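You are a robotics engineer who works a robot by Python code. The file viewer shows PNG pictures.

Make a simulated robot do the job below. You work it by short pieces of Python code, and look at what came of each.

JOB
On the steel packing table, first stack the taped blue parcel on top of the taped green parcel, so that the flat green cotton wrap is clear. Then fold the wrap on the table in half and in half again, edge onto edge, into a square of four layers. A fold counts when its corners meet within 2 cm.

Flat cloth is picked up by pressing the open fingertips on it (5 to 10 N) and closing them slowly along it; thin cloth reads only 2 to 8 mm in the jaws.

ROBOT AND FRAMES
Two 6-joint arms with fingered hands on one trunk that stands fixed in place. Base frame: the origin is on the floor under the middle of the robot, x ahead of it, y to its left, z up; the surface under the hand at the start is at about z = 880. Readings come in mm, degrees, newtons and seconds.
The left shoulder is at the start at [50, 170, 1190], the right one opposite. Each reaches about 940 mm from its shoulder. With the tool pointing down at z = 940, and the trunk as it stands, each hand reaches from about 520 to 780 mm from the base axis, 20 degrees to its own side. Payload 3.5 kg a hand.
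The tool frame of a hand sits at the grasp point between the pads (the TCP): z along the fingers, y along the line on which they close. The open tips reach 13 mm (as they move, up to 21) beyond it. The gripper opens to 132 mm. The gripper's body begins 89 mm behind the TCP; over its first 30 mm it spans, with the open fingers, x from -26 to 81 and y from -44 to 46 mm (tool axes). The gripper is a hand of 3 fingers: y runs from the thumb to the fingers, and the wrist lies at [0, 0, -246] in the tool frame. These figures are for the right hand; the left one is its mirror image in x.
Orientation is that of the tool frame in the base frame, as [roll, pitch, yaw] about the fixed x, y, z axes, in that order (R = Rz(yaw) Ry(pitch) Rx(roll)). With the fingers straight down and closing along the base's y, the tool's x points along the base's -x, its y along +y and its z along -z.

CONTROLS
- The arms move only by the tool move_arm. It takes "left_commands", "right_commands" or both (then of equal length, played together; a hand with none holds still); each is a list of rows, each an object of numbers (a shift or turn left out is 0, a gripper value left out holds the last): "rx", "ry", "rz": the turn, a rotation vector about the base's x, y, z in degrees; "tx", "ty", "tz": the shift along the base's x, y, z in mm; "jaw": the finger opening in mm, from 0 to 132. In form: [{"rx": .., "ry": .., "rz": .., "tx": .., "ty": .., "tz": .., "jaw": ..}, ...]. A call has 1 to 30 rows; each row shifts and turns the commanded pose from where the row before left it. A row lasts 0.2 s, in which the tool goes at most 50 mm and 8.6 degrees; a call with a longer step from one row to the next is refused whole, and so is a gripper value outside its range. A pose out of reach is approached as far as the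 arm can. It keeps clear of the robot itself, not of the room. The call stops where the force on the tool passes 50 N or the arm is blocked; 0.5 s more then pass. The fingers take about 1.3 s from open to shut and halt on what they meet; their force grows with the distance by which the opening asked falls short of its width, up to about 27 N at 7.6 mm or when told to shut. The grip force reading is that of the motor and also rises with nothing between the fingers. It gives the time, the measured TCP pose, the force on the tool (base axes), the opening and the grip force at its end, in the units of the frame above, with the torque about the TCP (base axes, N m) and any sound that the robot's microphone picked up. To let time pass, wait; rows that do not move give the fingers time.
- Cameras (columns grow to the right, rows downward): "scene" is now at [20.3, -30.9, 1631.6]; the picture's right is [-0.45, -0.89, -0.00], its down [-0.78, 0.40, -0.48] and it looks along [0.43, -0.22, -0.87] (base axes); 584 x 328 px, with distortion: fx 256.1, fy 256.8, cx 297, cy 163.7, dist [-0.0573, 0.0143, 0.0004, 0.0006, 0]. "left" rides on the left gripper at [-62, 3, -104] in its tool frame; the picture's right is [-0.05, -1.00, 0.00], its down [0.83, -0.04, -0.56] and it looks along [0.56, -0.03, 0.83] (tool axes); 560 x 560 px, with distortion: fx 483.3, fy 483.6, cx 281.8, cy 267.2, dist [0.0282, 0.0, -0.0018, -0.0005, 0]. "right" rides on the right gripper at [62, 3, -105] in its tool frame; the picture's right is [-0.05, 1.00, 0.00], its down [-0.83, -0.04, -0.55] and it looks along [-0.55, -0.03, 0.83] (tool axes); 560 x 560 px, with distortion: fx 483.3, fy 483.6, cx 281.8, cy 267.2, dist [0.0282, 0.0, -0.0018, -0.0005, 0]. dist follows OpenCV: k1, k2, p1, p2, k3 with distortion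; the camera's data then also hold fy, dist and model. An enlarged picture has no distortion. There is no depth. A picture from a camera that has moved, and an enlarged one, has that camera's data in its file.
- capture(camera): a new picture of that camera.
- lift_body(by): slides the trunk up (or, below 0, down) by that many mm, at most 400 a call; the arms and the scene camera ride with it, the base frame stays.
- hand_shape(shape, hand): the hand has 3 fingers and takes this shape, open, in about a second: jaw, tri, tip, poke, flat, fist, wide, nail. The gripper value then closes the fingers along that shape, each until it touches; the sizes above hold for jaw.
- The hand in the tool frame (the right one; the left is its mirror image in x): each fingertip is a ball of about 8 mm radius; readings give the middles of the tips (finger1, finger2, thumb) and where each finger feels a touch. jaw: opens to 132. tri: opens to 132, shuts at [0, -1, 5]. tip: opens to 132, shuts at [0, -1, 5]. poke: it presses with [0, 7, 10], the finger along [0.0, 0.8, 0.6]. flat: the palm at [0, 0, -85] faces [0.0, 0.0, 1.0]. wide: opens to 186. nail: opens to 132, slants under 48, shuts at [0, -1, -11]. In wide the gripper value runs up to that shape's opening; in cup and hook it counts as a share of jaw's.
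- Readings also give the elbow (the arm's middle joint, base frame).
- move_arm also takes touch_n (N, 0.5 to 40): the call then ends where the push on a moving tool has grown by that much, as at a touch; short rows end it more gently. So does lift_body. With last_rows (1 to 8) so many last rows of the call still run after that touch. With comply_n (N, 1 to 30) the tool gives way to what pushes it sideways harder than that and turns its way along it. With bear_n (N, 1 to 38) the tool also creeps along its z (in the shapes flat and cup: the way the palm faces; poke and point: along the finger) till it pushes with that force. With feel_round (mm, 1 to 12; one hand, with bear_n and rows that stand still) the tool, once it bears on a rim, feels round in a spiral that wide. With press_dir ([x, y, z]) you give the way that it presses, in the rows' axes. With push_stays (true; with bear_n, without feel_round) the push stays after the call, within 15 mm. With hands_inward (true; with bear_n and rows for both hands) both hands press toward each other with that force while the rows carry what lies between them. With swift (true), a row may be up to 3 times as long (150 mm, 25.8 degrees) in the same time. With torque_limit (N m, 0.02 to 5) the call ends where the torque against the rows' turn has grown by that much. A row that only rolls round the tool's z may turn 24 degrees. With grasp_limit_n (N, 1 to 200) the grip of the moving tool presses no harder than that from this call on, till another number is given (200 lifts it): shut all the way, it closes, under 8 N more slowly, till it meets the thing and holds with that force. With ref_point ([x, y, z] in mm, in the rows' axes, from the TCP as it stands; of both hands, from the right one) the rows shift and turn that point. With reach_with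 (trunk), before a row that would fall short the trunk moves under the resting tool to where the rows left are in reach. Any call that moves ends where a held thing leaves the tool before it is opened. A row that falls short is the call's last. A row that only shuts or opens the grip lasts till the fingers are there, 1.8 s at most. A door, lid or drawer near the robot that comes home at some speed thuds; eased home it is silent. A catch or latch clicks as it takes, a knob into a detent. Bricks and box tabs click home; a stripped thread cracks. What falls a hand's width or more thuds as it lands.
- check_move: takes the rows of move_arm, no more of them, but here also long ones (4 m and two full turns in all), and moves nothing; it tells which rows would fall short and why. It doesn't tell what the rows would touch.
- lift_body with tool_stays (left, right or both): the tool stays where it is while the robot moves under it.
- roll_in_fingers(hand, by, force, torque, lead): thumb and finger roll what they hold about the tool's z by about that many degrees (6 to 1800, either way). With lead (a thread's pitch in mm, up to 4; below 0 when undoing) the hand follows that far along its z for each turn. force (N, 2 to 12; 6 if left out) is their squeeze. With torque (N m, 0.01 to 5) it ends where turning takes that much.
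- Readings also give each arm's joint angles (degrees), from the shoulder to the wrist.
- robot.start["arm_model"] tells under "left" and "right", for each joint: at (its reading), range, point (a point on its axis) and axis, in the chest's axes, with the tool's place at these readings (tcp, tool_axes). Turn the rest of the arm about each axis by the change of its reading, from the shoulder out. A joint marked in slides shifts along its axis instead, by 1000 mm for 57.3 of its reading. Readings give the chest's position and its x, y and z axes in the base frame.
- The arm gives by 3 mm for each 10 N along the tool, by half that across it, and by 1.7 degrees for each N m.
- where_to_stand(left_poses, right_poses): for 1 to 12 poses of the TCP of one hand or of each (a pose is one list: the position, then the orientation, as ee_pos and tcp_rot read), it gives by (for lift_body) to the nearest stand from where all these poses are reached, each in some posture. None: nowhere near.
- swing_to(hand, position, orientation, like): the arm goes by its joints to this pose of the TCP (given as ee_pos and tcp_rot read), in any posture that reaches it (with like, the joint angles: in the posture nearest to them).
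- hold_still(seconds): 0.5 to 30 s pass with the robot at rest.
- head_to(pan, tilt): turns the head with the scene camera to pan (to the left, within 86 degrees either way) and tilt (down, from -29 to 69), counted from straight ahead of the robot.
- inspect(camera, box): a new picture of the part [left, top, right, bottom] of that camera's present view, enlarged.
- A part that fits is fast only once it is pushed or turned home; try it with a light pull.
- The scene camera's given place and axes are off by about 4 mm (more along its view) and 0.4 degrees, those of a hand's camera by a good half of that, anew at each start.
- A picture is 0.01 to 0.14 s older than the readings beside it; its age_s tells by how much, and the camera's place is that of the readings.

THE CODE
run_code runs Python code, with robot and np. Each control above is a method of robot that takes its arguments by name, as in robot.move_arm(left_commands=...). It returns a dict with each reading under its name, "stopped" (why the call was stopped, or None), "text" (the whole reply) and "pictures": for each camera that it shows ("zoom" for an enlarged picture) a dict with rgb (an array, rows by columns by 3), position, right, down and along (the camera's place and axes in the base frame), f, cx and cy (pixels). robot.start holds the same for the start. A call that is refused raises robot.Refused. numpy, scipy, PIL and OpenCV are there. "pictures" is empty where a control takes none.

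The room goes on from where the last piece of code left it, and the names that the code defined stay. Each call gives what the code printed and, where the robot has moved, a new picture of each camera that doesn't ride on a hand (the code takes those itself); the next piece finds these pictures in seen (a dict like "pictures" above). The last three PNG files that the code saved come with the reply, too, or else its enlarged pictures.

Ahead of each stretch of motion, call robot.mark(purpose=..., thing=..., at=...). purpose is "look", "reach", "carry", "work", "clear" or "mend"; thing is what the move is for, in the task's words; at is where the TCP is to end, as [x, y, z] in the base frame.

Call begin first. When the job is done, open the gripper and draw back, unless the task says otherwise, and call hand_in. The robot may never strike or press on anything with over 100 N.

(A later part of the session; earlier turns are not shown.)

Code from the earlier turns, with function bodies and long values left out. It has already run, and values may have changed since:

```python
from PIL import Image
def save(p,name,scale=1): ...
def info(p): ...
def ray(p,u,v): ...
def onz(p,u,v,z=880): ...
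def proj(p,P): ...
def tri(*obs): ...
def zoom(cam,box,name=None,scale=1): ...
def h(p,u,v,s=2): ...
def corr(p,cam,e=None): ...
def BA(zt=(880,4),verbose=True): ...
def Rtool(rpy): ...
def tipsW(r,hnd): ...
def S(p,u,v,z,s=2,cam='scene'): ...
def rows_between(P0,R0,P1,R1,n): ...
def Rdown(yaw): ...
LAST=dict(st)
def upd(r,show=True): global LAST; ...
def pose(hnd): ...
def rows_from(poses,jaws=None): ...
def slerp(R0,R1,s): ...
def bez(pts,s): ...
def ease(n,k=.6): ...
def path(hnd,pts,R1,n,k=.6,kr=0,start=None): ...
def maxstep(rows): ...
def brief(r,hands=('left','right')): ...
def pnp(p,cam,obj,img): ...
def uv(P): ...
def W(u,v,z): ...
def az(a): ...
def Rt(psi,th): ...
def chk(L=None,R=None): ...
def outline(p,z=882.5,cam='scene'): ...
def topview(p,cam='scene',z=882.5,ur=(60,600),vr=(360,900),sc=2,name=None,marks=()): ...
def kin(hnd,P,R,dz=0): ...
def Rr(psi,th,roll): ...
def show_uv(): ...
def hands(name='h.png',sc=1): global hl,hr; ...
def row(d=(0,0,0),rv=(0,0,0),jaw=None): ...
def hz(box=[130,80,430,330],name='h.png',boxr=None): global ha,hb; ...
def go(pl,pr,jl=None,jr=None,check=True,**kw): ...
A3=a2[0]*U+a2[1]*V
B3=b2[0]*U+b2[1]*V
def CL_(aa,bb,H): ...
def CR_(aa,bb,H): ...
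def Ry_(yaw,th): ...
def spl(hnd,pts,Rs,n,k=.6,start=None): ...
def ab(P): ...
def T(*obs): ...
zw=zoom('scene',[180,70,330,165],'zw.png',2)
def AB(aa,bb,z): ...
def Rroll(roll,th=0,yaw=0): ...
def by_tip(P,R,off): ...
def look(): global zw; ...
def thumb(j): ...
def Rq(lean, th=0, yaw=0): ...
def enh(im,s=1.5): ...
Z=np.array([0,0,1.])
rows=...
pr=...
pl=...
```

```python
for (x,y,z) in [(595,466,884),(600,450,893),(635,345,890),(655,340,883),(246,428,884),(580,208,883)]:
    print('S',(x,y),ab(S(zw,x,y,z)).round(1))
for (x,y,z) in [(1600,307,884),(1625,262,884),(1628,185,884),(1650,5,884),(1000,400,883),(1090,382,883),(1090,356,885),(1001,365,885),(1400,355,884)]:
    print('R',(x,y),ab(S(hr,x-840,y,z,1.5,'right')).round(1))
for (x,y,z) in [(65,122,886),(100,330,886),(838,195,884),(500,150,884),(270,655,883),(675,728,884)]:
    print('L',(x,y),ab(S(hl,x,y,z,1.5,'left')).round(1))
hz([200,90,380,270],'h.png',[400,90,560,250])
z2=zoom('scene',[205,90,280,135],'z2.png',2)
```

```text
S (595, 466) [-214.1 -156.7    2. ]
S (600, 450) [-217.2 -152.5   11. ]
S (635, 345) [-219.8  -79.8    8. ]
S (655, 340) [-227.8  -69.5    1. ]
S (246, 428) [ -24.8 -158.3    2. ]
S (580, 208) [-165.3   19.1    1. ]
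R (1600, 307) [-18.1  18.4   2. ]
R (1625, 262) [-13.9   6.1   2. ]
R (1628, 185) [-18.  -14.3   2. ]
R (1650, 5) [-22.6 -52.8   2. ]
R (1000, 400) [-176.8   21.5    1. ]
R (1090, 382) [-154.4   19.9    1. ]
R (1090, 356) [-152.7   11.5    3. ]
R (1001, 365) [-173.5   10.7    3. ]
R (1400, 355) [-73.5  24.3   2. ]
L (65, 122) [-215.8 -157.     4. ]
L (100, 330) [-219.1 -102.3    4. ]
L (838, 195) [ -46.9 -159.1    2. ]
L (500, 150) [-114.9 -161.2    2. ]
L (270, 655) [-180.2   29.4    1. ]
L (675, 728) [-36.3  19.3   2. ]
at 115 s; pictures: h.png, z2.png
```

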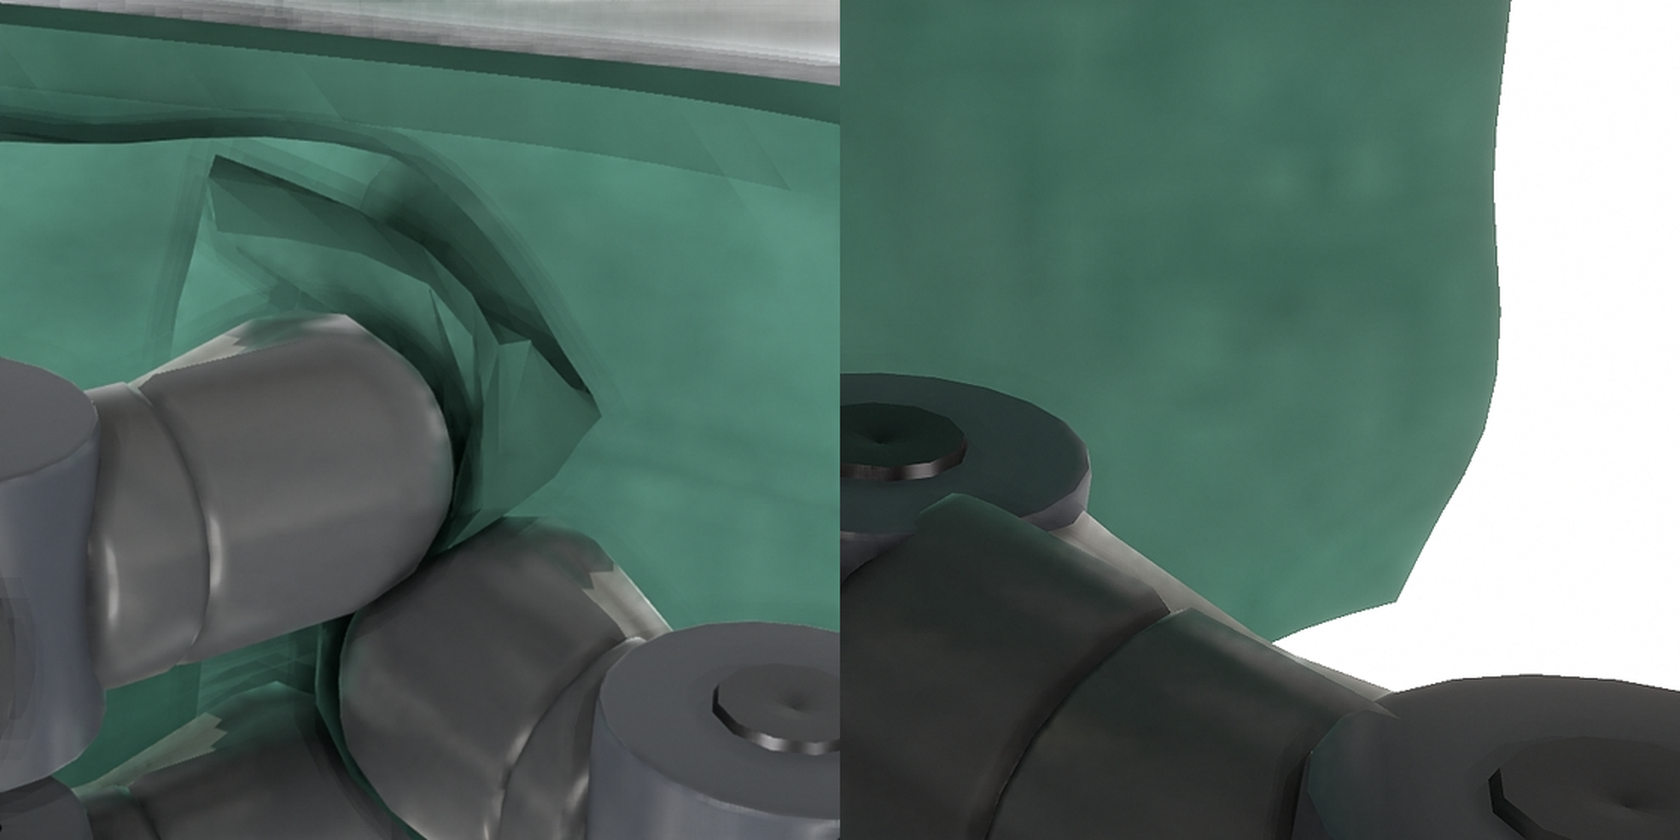

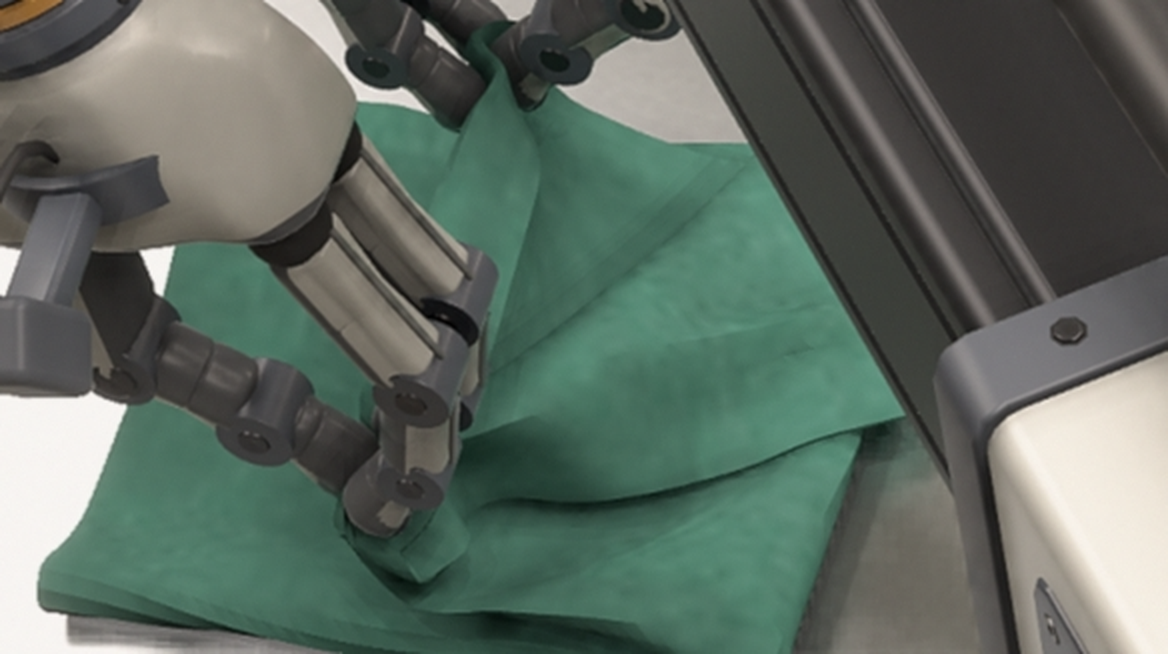

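```python
pr=path('right',[AB(-85,-12,932),AB(-61,-11,906)],Rq(-12),7,k=.5)
pl=path('left',[AB(-87,-141,930),AB(-63,-141,906)],Rq(10,0,-180),7,k=.5)
print([kin('left',*p) for p in pl]); print([kin('right',*p) for p in pr])
robot.mark(purpose='work',thing='green cotton wrap: second fold, right end onto left end',at=[float(x) for x in AB(-61,-11,906)])
r=go(pl,pr)
for h_ in('left','right'): print([ab(t).round(1) for t in tipsW(LAST,h_)], ab(LAST[h_+'_ee_pos']))
look()
```

```text
[(637, 93), (638, 93), (640, 92), (643, 92), (646, 92), (649, 91), (651, 91), (653, 90)]
[(656, 84), (659, 83), (664, 83), (670, 82), (676, 81), (681, 80), (685, 80), (688, 79)]
[(np.float64(11.42441571675208), np.float64(0.2716751878676418)), (np.float64(11.639368542561757), np.float64(0.291249501453274))]
t 117.1 stopped None
  left {'ee_pos': [655.4, -19.1, 907.1], 'tcp_rot': [169.7, 0.0, -35.1], 'wrist_force': [0.8, -0.3, -0.4], 'moment': [0.01, -0.02, 0.03], 'opening': 3.8, 'finger_force': 12.7, 'fingertips': [[-12.3, 6.3, 4.2], [11.8, 7.1, 3.2], [0.2, -6.3, 0.7]]}
  right {'ee_pos': [768.1, -92.1, 906.9], 'tcp_rot': [168.1, -0.2, 144.7], 'wrist_force': [-0.2, 0.4, 0.3], 'moment': [0.01, -0.01, 0.01], 'opening': 5.5, 'finger_force': 13.0, 'fingertips': [[11.8, 6.2, 3.0], [-11.9, 7.0, 5.2], [0.3, -5.7, 1.0]]}
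   left_joint angles: [-13.6, 86.6, 0.0, 13.2, 9.5, -90.5, -111.7] | right_joint angles: [-3.0, 86.7, 0.0, 15.5, 9.7, -79.6, -52.8] | left joints allow a turn about the tool's z of: [60.0, -280.0] | right joints allow a turn about the tool's z of: [220.0, -120.0]
left [445.8 480.9 907.1] tips [array([436.9, 469.9, 904.1]), array([440.2, 493.7, 905.2]), array([451.8, 480.1, 905.3])]
right [472.7 612.4 906.9] tips [array([477.4, 599.7, 905.3]), array([482.4, 622.9, 903.2]), array([467.3, 613. , 904.7])]
[array([ -72.6, -155.2,   22.1]), array([ -73.1, -131.1,   23.2]), array([ -59.5, -142.8,   23.3])] [ -65.6 -142.9   25.1]
[array([-53.3, -20.6,  23.3]), array([-52.1,   3.1,  21.2]), array([-65.4,  -9.1,  22.7])] [-60.   -8.8  24.9]
at 117 s; pictures: scene, h.png, zw.png
```

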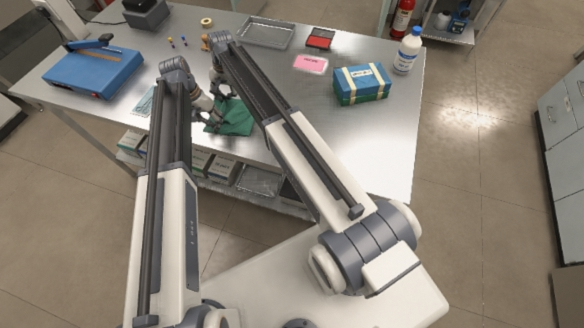

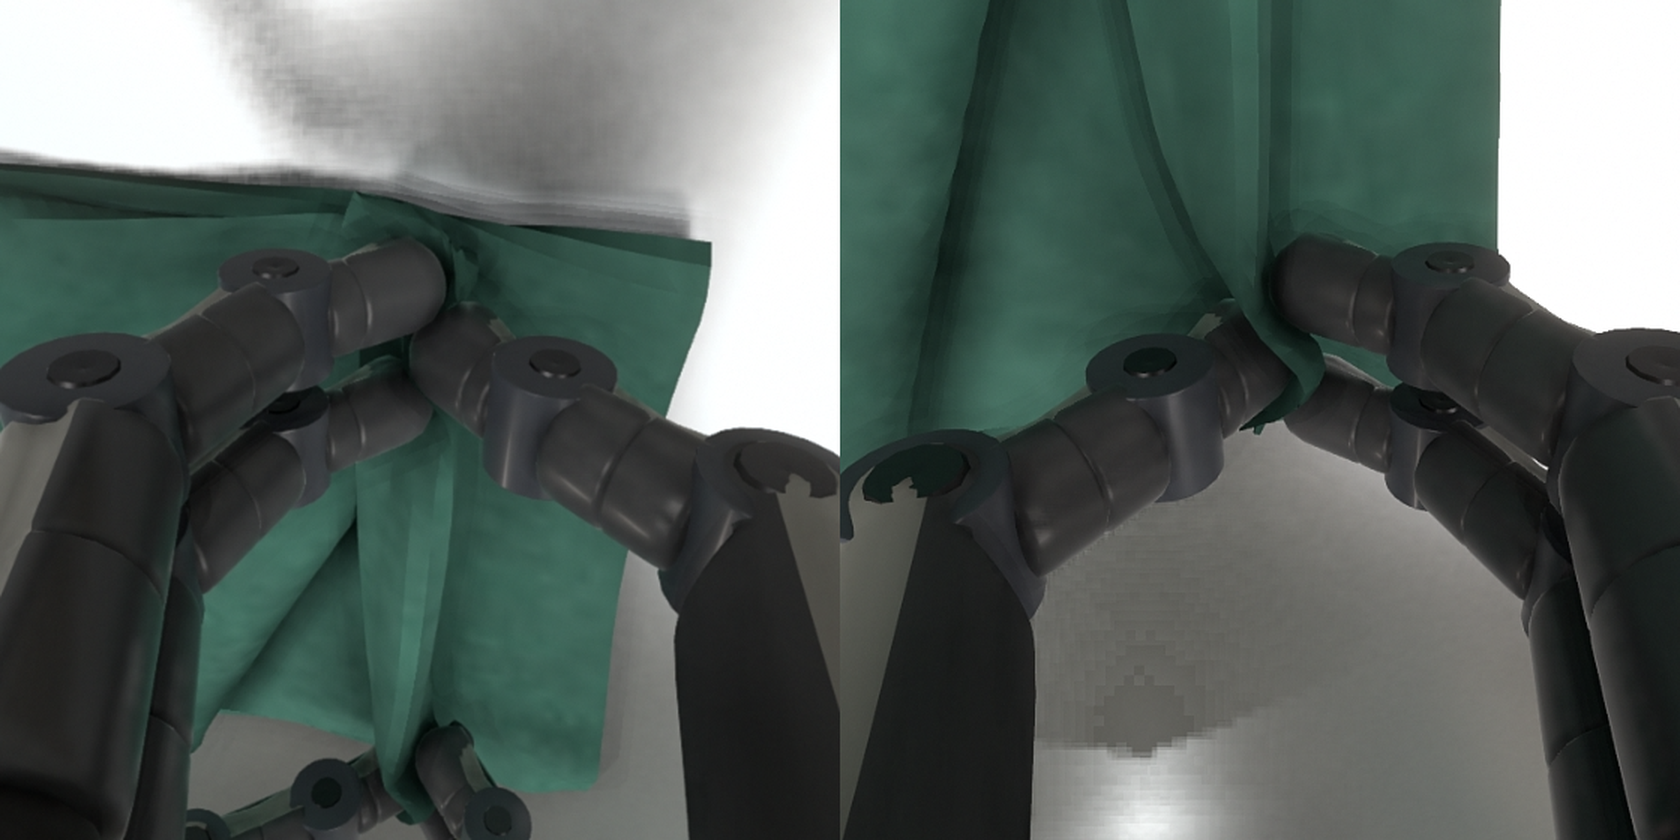

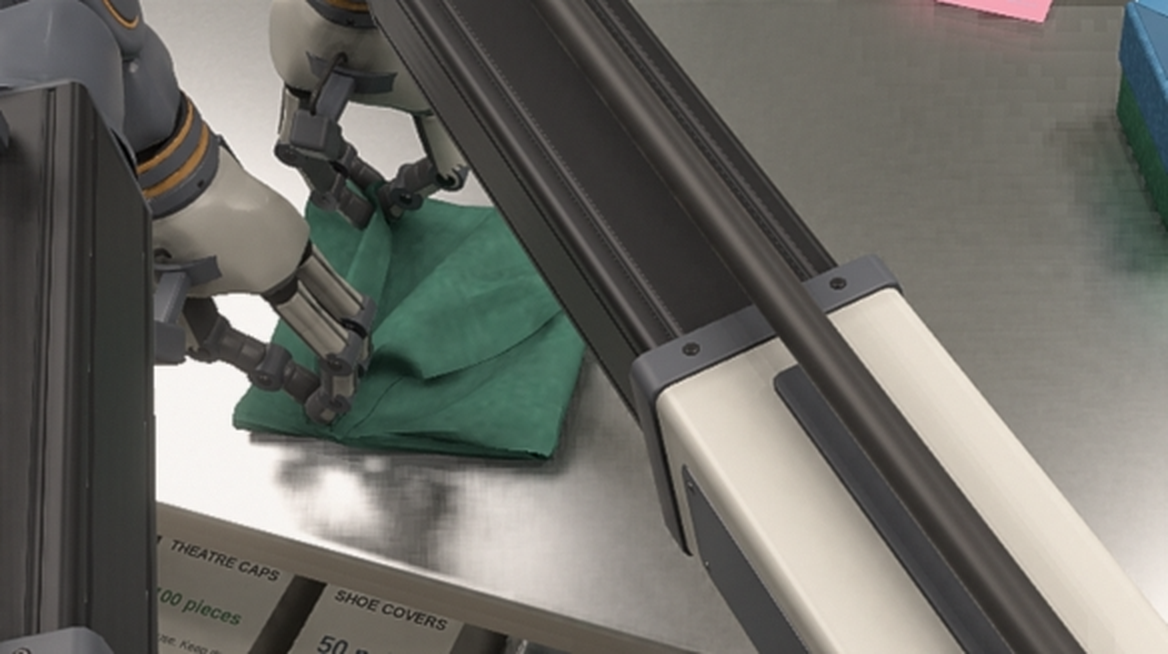

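```python
for (x,y,z) in [(548,459,884),(555,445,893),(585,345,890),(235,427,884),(233,415,890),(307,205,884)]:
    print('S',(x,y),ab(S(zw,x,y,z)).round(1))
for (x,y,z) in [(1498,240,884),(1500,5,884),(1400,368,884)]:
    print('R',(x,y),ab(S(hr,x-840,y,z,1.5,'right')).round(1))
for (x,y,z) in [(711,242,886),(711,266,891),(668,410,884),(628,555,884),(598,770,884),(585,791,884),(220,710,885),(370,742,885),(10,218,893),(330,213,895)]:
    print('L',(x,y),ab(S(hl,x,y,z,1.5,'left')).round(1))
hz([200,90,380,270],'h.png',[170,130,370,330])
z2=zoom('scene',[205,90,280,135],'z2.png',2)
```

```text
S (548, 459) [-188.6 -155.7    2. ]
S (555, 445) [-193.2 -152.5   11. ]
S (585, 345) [-192.8  -83.5    8. ]
S (235, 427) [ -18.7 -158.4    2. ]
S (233, 415) [ -18.5 -155.     8. ]
S (307, 205) [-9.1 -0.9  2. ]
R (1498, 240) [-11.8 -14.3   2. ]
R (1500, 5) [-17.2 -54.9   2. ]
R (1400, 368) [-30.5  11.6   2. ]
L (711, 242) [ -22.5 -160.4    4. ]
L (711, 266) [ -22.6 -158.2    9. ]
L (668, 410) [ -20.9 -125.2    2. ]
L (628, 555) [-20.4 -85.2   2. ]
L (598, 770) [-11.5  -0.3   2. ]
L (585, 791) [-13.2  11.6   2. ]
L (220, 710) [-127.3    7.2    3. ]
L (370, 742) [-79.    7.9   3. ]
L (10, 218) [-148.5 -151.8   11. ]
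L (330, 213) [ -86.2 -161.1   13. ]
at 117 s; pictures: h.png, z2.png
```

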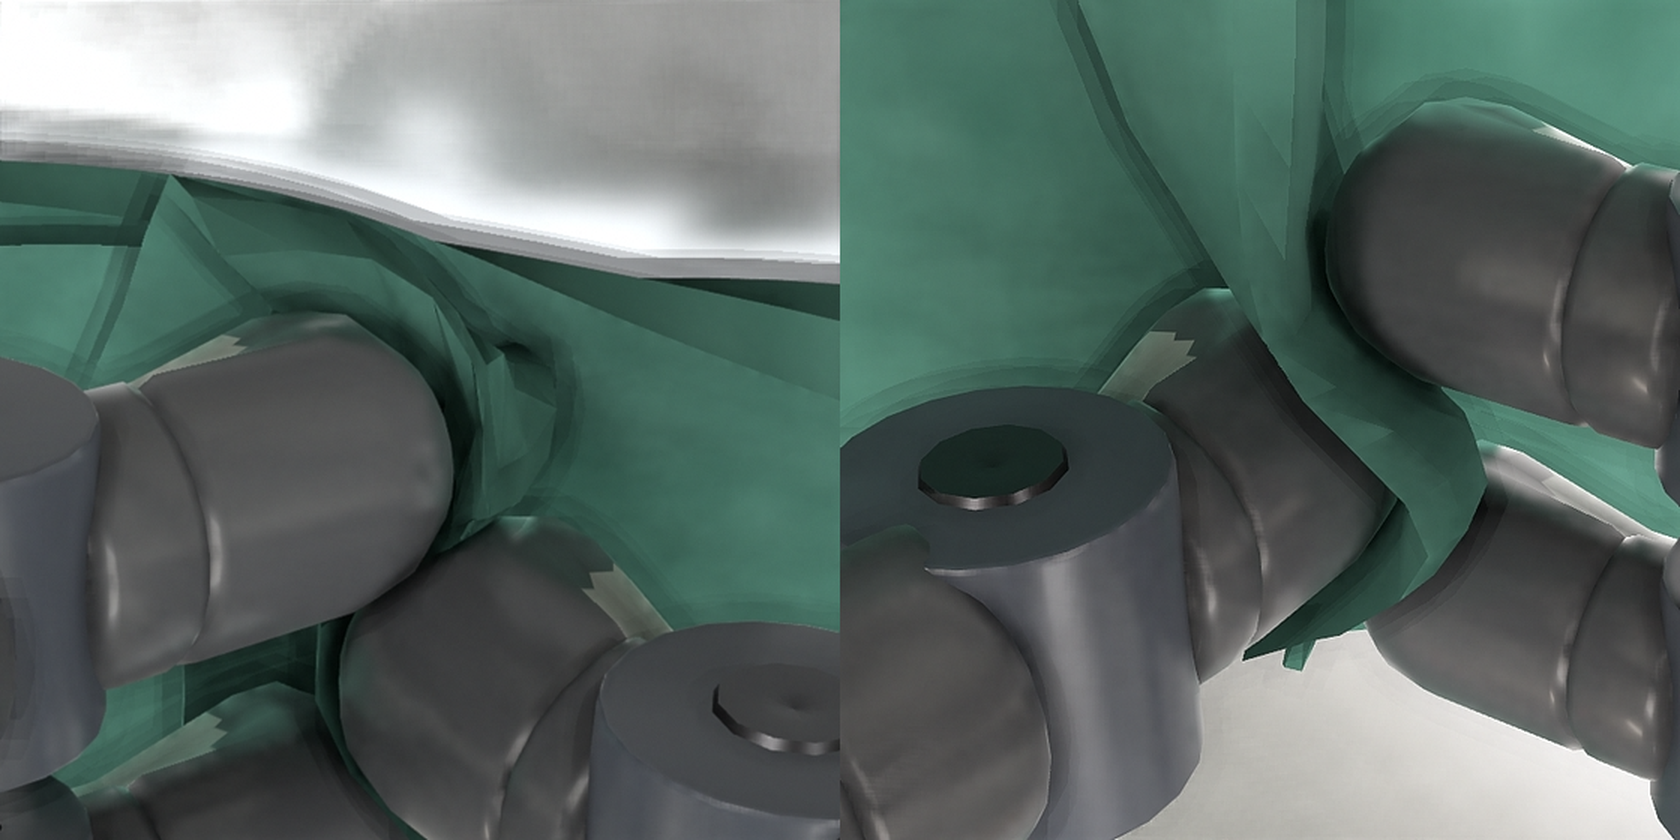

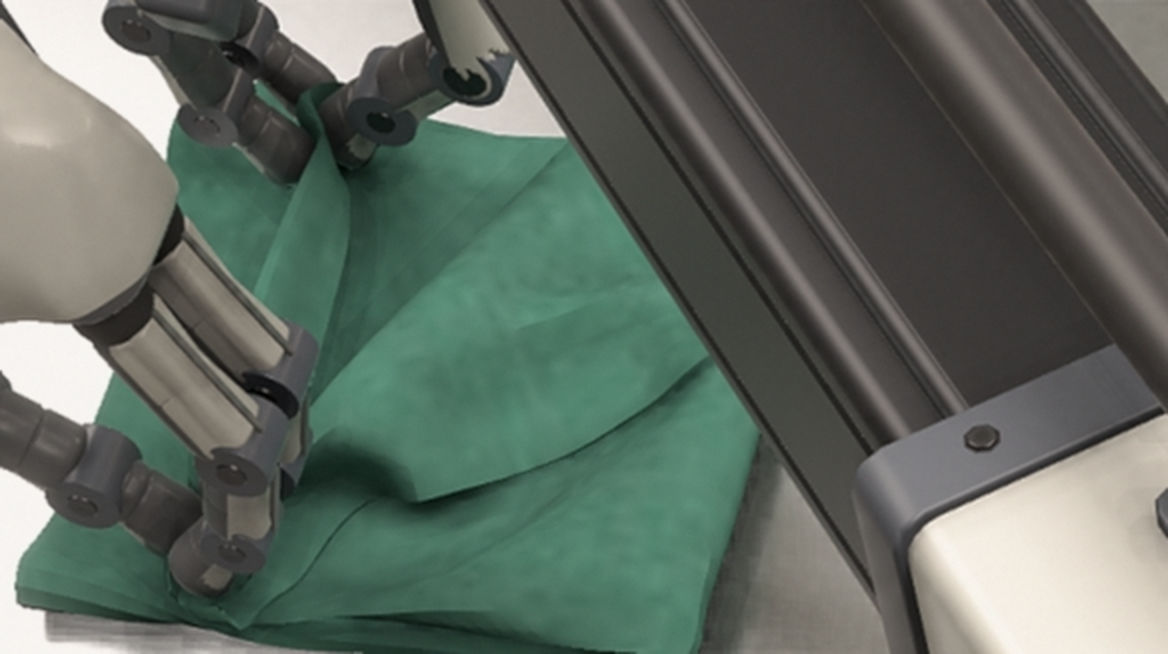

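```python
Pr,Rr=pose('right'); Pl,Rl=pose('left')
# rear tips stay, front tips move forward
jR,jL=26,26
R1=Rq(-18); L1=Rq(-4,0,-180)
pr1=by_tip(AB(-68,-9,901),R1,[0,-(jR/2+8.3),4])
pl1=by_tip(AB(-76,-141,904),L1,[0,(jL/2+8.3),5.5])
pr=path('right',[pr1[0]],R1,5,k=.3); pl=path('left',[pl1[0]],L1,5,k=.3)
print([kin('left',*p) for p in pl]); print([kin('right',*p) for p in pr])
robot.mark(purpose='work',thing='green cotton wrap: let the folded end down',at=[float(x) for x in pr1[0]])
r=go(pl,pr,[5,10,16,21,26],[6,11,16,21,26])
for h_ in('left','right'): print([ab(t).round(1) for t in tipsW(LAST,h_)], ab(LAST[h_+'_ee_pos']))
look()
```

```text
[(650, 90), (647, 89), (643, 88), (641, 87), (638, 87), (635, 86)]
[(691, 79), (689, 79), (687, 78), (686, 77), (684, 76), (682, 76)]
[(np.float64(2.5871657160390353), np.float64(2.8603335808479384)), (np.float64(2.720771912269672), np.float64(1.220667464841304))]
t 118.6 stopped None
  left {'ee_pos': [664.5, -12.0, 913.4], 'tcp_rot': [-175.8, 0.0, -35.4], 'wrist_force': [0.3, 0.0, 0.1], 'moment': [0.01, -0.02, 0.0], 'opening': 25.8, 'finger_force': 0.0, 'fingertips': [[-11.9, 21.1, 5.2], [11.9, 21.4, 5.3], [-0.1, -21.5, 3.8]]}
  right {'ee_pos': [772.5, -82.2, 913.1], 'tcp_rot': [162.0, 0.0, 144.7], 'wrist_force': [0.4, 0.0, -0.3], 'moment': [-0.01, 0.01, -0.01], 'opening': 26.4, 'finger_force': 0.1, 'fingertips': [[12.2, 21.4, 5.7], [-11.9, 21.2, 4.8], [-0.3, -21.7, 4.4]]}
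   left_joint angles: [-18.1, 87.3, 0.0, 12.3, -4.1, -85.9, -107.1] | right_joint angles: [-2.2, 86.6, 0.0, 14.8, 14.5, -75.8, -54.7] | left joints allow a turn about the tool's z of: [60.0, -280.0] | right joints allow a turn about the tool's z of: [220.0, -110.0]
left [457.2 482.4 913.4] tips [array([434.9, 473.9, 906.7]), array([438.4, 497.4, 906.5]), array([478.6, 478.8, 911.2])]
right [482.8 608.6 913.1] tips [array([502.7, 593. , 914.3]), array([506.1, 616.9, 915.1]), array([463.8, 612. , 902.2])]
[array([ -75.2, -151.6,   24.7]), array([ -75.5, -127.8,   24.5]), array([ -32.8, -139.7,   29.2])] [ -54.5 -139.6   31.4]
[array([-27.3, -23.1,  32.3]), array([-27.7,   1. ,  33.1]), array([-68.6, -10.6,  20.2])] [-49.4 -10.9  31.1]
at 119 s; pictures: scene, h.png, zw.png
```

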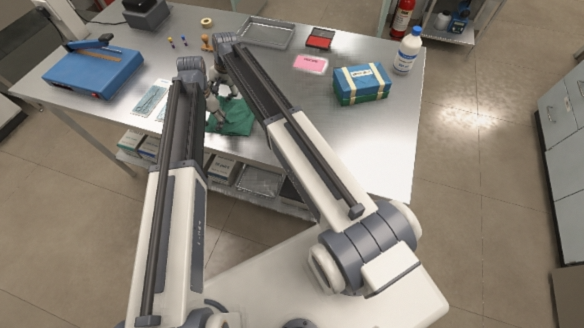

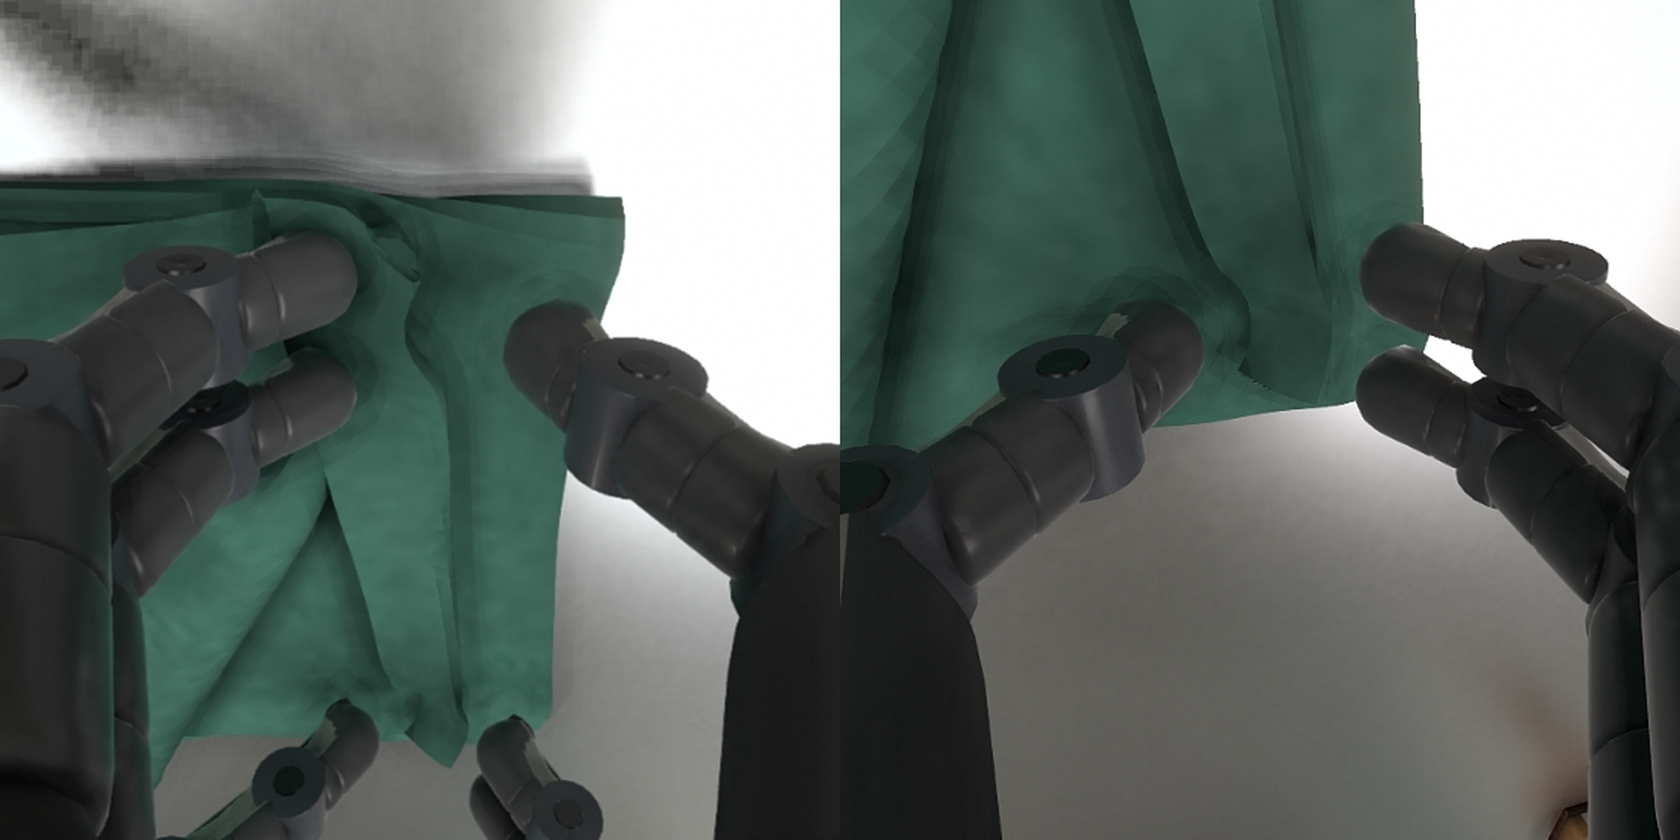

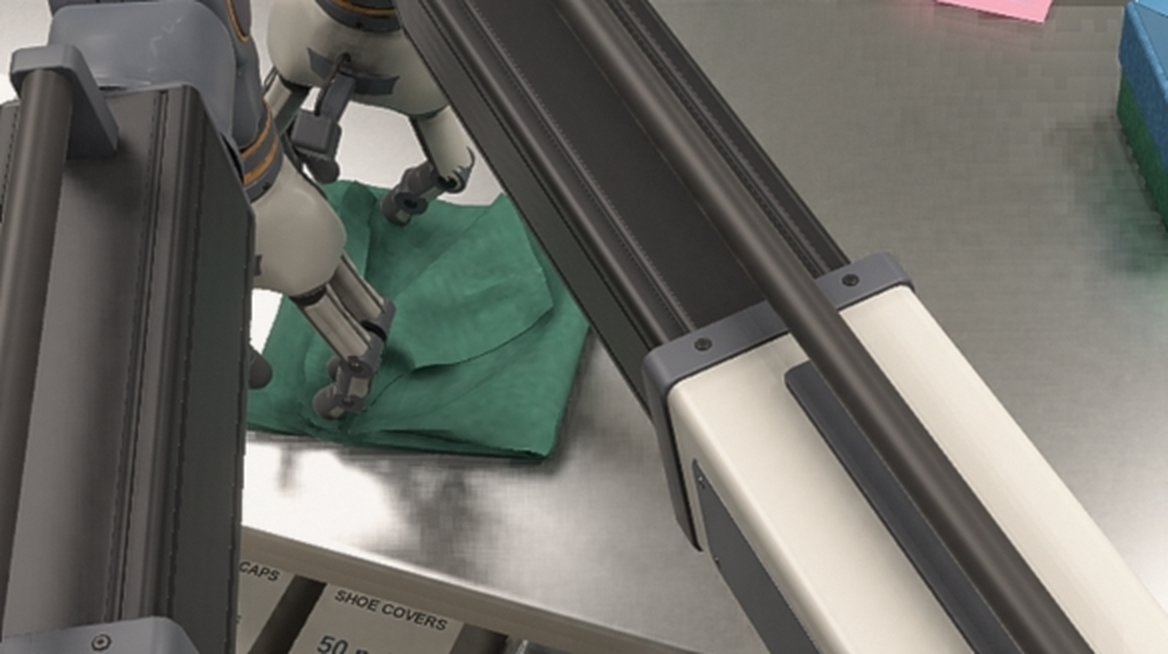

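```python
z2=zoom('scene',[208,90,278,135],'z2.png',2)
ha=zoom('left',[130,110,350,330]); hb=zoom('right',[180,110,400,330]); hc=zoom('left',[200,400,360,560])
Image.fromarray(np.hstack([enh(ha['rgb']),enh(hb['rgb'])])).save('h.png')
Image.fromarray(enh(hc['rgb'])).save('hc.png')
for (x,y,z) in [(545,459,884),(550,445,893),(588,325,890),(552,305,890),(500,195,886),(415,370,895)]:
    print('S',(x,y),ab(S(zw,x,y,z)).round(1))
for (x,y,z) in [(1240,370,892),(1250,310,892),(1215,275,892),(1130,5,892),(1320,300,888),(1270,5,888),(1320,403,886),(1420,220,884),(1175,425,884)]:
    print('R',(x,y),ab(S(hr,x-840,y,z,1.5,'right')).round(1))
for (x,y,z) in [(257,190,898),(325,470,895),(385,670,892),(420,280,892),(440,400,890),(455,650,888),(447,768,892),(622,198,886),(555,560,884),(550,715,884)]:
    print('L',(x,y),ab(S(hl,x,y,z,1.5,'left')).round(1))
```

```text
S (545, 459) [-187.1 -155.9    2. ]
S (550, 445) [-190.6 -152.9   11. ]
S (588, 325) [-191.4  -69.7    8. ]
S (552, 305) [-168.6  -58.7    8. ]
S (500, 195) [-118.4   19.9    4. ]
S (415, 370) [-108.3 -116.3   13. ]
R (1240, 370) [-52.1   3.5  10. ]
R (1250, 310) [-49.3  -9.   10. ]
R (1215, 275) [-55.3 -17.2  10. ]
R (1130, 5) [-63.9 -60.2  10. ]
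R (1320, 300) [-33.6  -6.3   6. ]
R (1270, 5) [-41.6 -58.2   6. ]
R (1320, 403) [-33.1  19.8   4. ]
R (1420, 220) [-10.4 -17.6   2. ]
R (1175, 425) [-65.4  18.6   2. ]
L (257, 190) [ -81.7 -164.1   16. ]
L (325, 470) [ -72.6 -103.7   13. ]
L (385, 670) [-58.3 -31.3  10. ]
L (420, 280) [ -54.1 -146.3   10. ]
L (440, 400) [ -48.5 -118.2    8. ]
L (455, 650) [-38.9 -33.6   6. ]
L (447, 768) [-38.1  18.2  10. ]
L (622, 198) [ -16.9 -160.4    4. ]
L (555, 560) [-14.3 -63.9   2. ]
L (550, 715) [-5.5  4.8  2. ]
at 119 s; pictures: z2.png, h.png, hc.png
```

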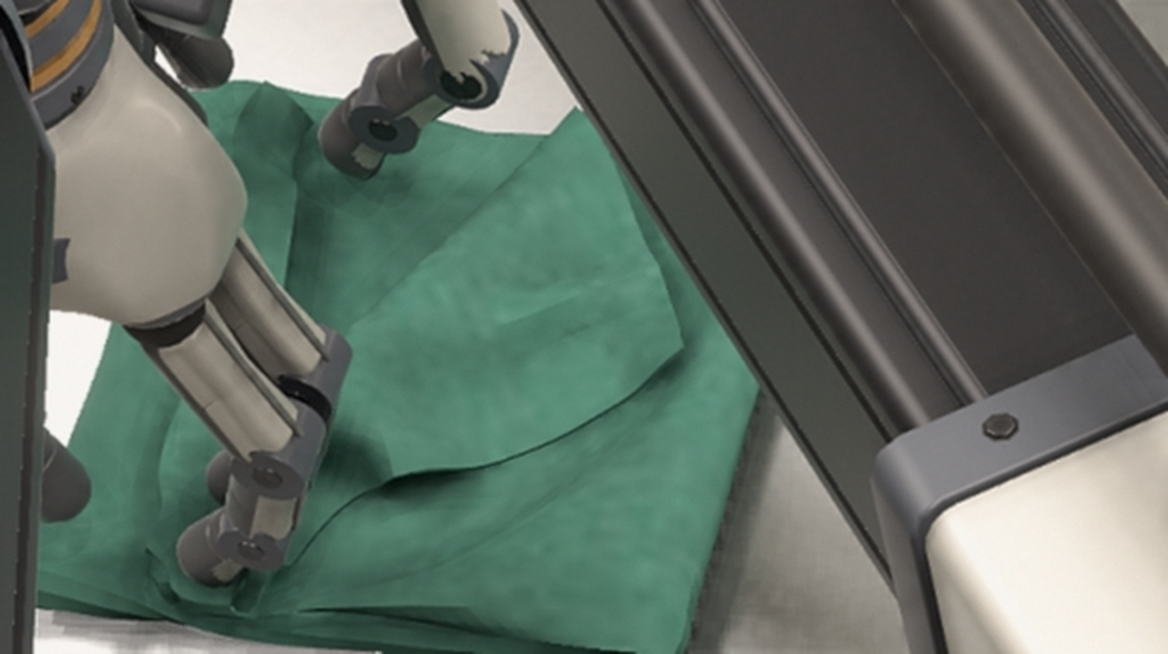

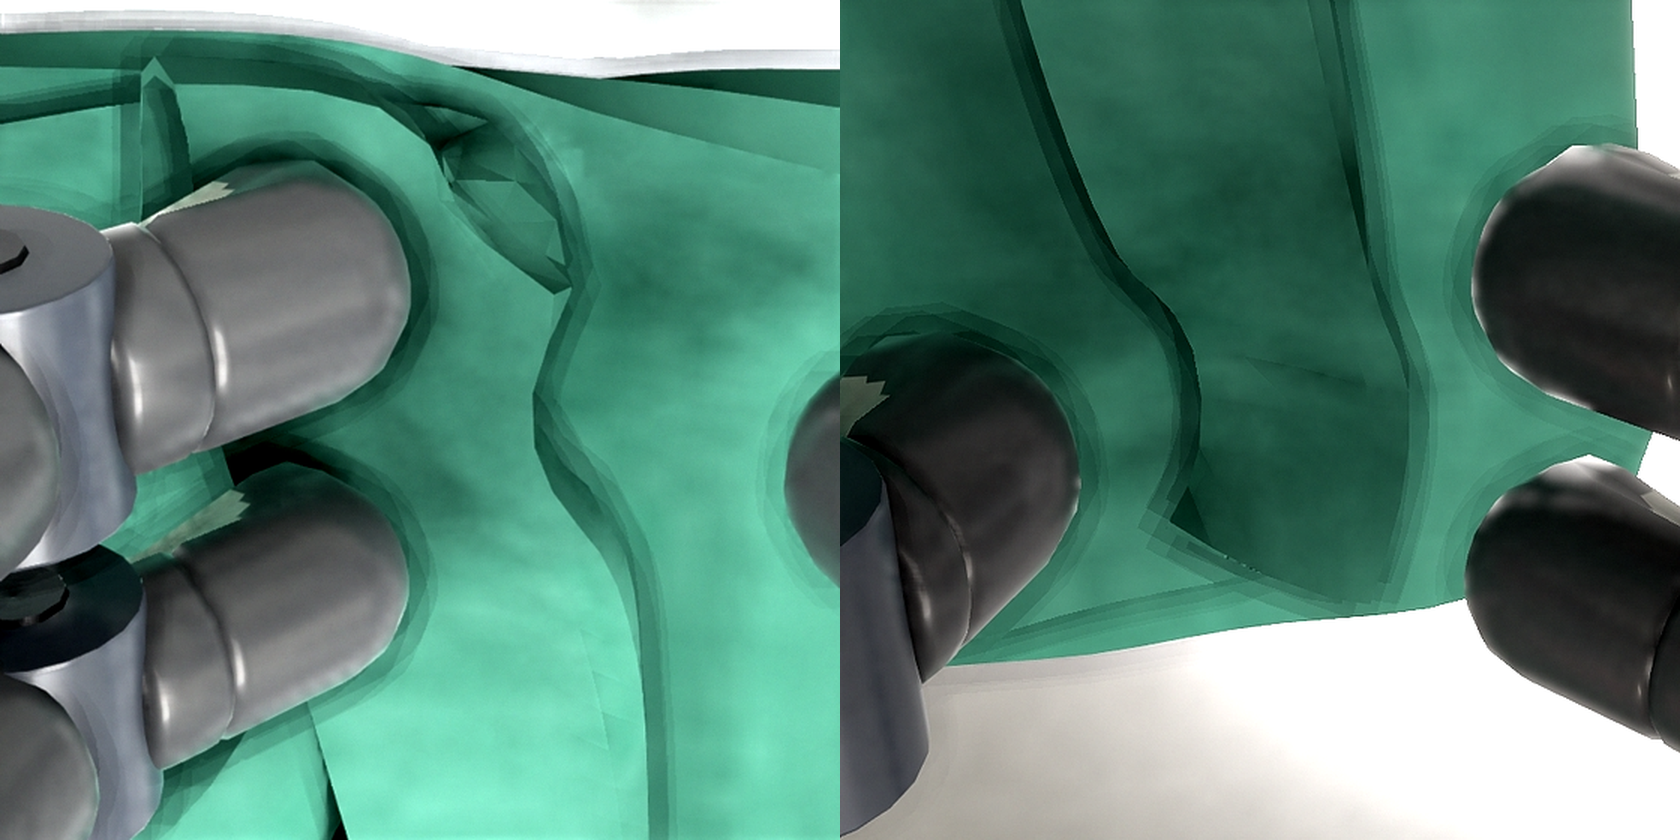

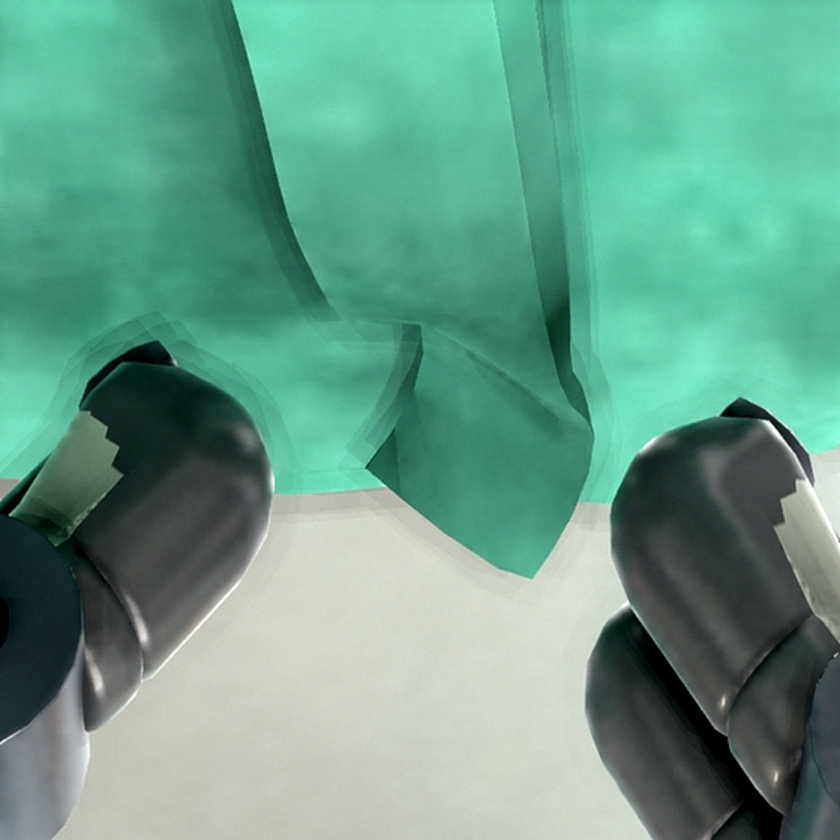

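```python
for (l,r_) in [((367,467),(330,522)),((422,325),(358,375)),((335,312),(280,262)),((532,577),(552,590)),((590,430),(567,390))]:
    print(l,r_,T(('left',hc,*l,1.5),('right',hb,*r_,1.5)))
# K tip with the scene camera
print(T(('left',ha,153,58,1.5),('scene',z2,236,612,2)))
print(T(('left',ha,565,290,1.5),('scene',z2,147,548,2)))
for (x,y,z) in [(682,348,890),(577,108,886),(655,270,890),(390,480,895)]:
    print('S',(x,y),ab(S(z2,x,y,z)).round(1))
```

```text
(367, 467) (330, 522) (array([-50.9,   6.6,   5.3]), [0.1, 0.1])
(422, 325) (358, 375) (array([-45.8,  -1.8,  -2.7]), [0.1, 0.1])
(335, 312) (280, 262) (array([-53.9, -16.7,   6.2]), [0.5, 0.5])
(532, 577) (552, 590) (array([-36. ,  11.7,  13.5]), [0.8, 0.8])
(590, 430) (567, 390) (array([-32.2,  -3.1,   8.9]), [0.2, 0.2])
(array([ -82. , -163.2,   15.1]), [0.7, 0.7])
(array([ -55. , -148.3,   16.6]), [0.7, 0.7])
S (682, 348) [-169.2  -60.     8. ]
S (577, 108) [-119.7   21.4    4. ]
S (655, 270) [-156.   -35.2    8. ]
S (390, 480) [-107.8 -116.    13. ]
at 119 s; pictures: none, as the robot has not moved
```

```python
offR=np.array(LAST['right_fingertips'][2]); offL=(np.array(LAST['left_fingertips'][0])+np.array(LAST['left_fingertips'][1]))/2
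def tip_path(hnd,off,pts,Rs,n,k=.4):
    P0,R0=pose(hnd); st=(P0+R0@off,R0)
    return [by_tip(P,R,off) for P,R in spl(hnd,pts,Rs,n,k,start=st)]
pr=tip_path('right',offR,[AB(-61,-8,897),AB(-50,-7,896),AB(-38,-7,896)],[Rq(-20),Rq(-22),Rq(-24)],7)
pl=tip_path('left',offL,[AB(-74,-139,901),AB(-62,-139,900),AB(-50,-139,900)],[Rq(-5,0,-180),Rq(-6,0,-180),Rq(-7,0,-180)],7)
print([kin('left',*p) for p in pl]); print([kin('right',*p) for p in pr])
robot.mark(purpose='work',thing='green cotton wrap: roll the turned-back hem flat',at=[float(x) for x in pr[-1][0]])
r=go(pl,pr)
for h_ in('left','right'): print([ab(t).round(1) for t in tipsW(LAST,h_)], ab(LAST[h_+'_ee_pos']))
look()
```

```text
[(636, 86), (636, 86), (636, 85), (637, 85), (638, 85), (639, 85), (640, 85), (641, 84)]
[(680, 76), (681, 75), (682, 74), (683, 74), (684, 73), (685, 72), (686, 72), (687, 71)]
[(np.float64(6.490496644387545), np.float64(0.518840990389561)), (np.float64(5.646064293521594), np.float64(1.0250730608732663))]
t 120.7 stopped None
  left {'ee_pos': [680.2, 7.5, 907.8], 'tcp_rot': [-173.3, 0.3, -35.4], 'wrist_force': [-0.2, 0.2, -0.7], 'moment': [0.0, 0.02, -0.02], 'opening': 26.3, 'finger_force': 0.1, 'fingertips': [[-11.9, 21.1, 5.2], [11.9, 21.4, 5.3], [-0.1, -21.5, 3.8]]}
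  right {'ee_pos': [792.2, -59.8, 908.3], 'tcp_rot': [156.0, -0.1, 144.6], 'wrist_force': [0.5, 0.8, 0.3], 'moment': [-0.02, -0.03, -0.02], 'opening': 26.5, 'finger_force': 0.1, 'fingertips': [[12.2, 21.4, 5.7], [-11.9, 21.2, 4.8], [-0.3, -21.7, 4.4]]}
   left_joint angles: [-16.9, 86.7, 0.0, 12.7, -6.5, -84.7, -108.0] | right_joint angles: [-2.3, 85.4, 0.0, 15.2, 19.9, -71.2, -56.5] | left joints allow a turn about the tool's z of: [60.0, -280.0] | right joints allow a turn about the tool's z of: [230.0, -110.0]
left [482.1 479.9 907.8] tips [array([460.1, 471.3, 900.2]), array([463.6, 494.9, 900. ]), array([503.6, 476.3, 906.5])]
right [512.6 607.  908.3] tips [array([532.3, 591.5, 911.8]), array([535.5, 615.3, 912.5]), array([494.8, 610.1, 895.5])]
[array([ -49.9, -150.1,   18.2]), array([ -50.2, -126.3,   18. ]), array([  -7.7, -138.2,   24.5])] [ -29.5 -138.1   25.8]
[array([  2.2, -20. ,  29.8]), array([ 1.6,  4.1, 30.5]), array([-37.7,  -7.5,  13.5])] [-19.7  -7.8  26.3]
at 121 s; pictures: scene, h.png, zw.png
```

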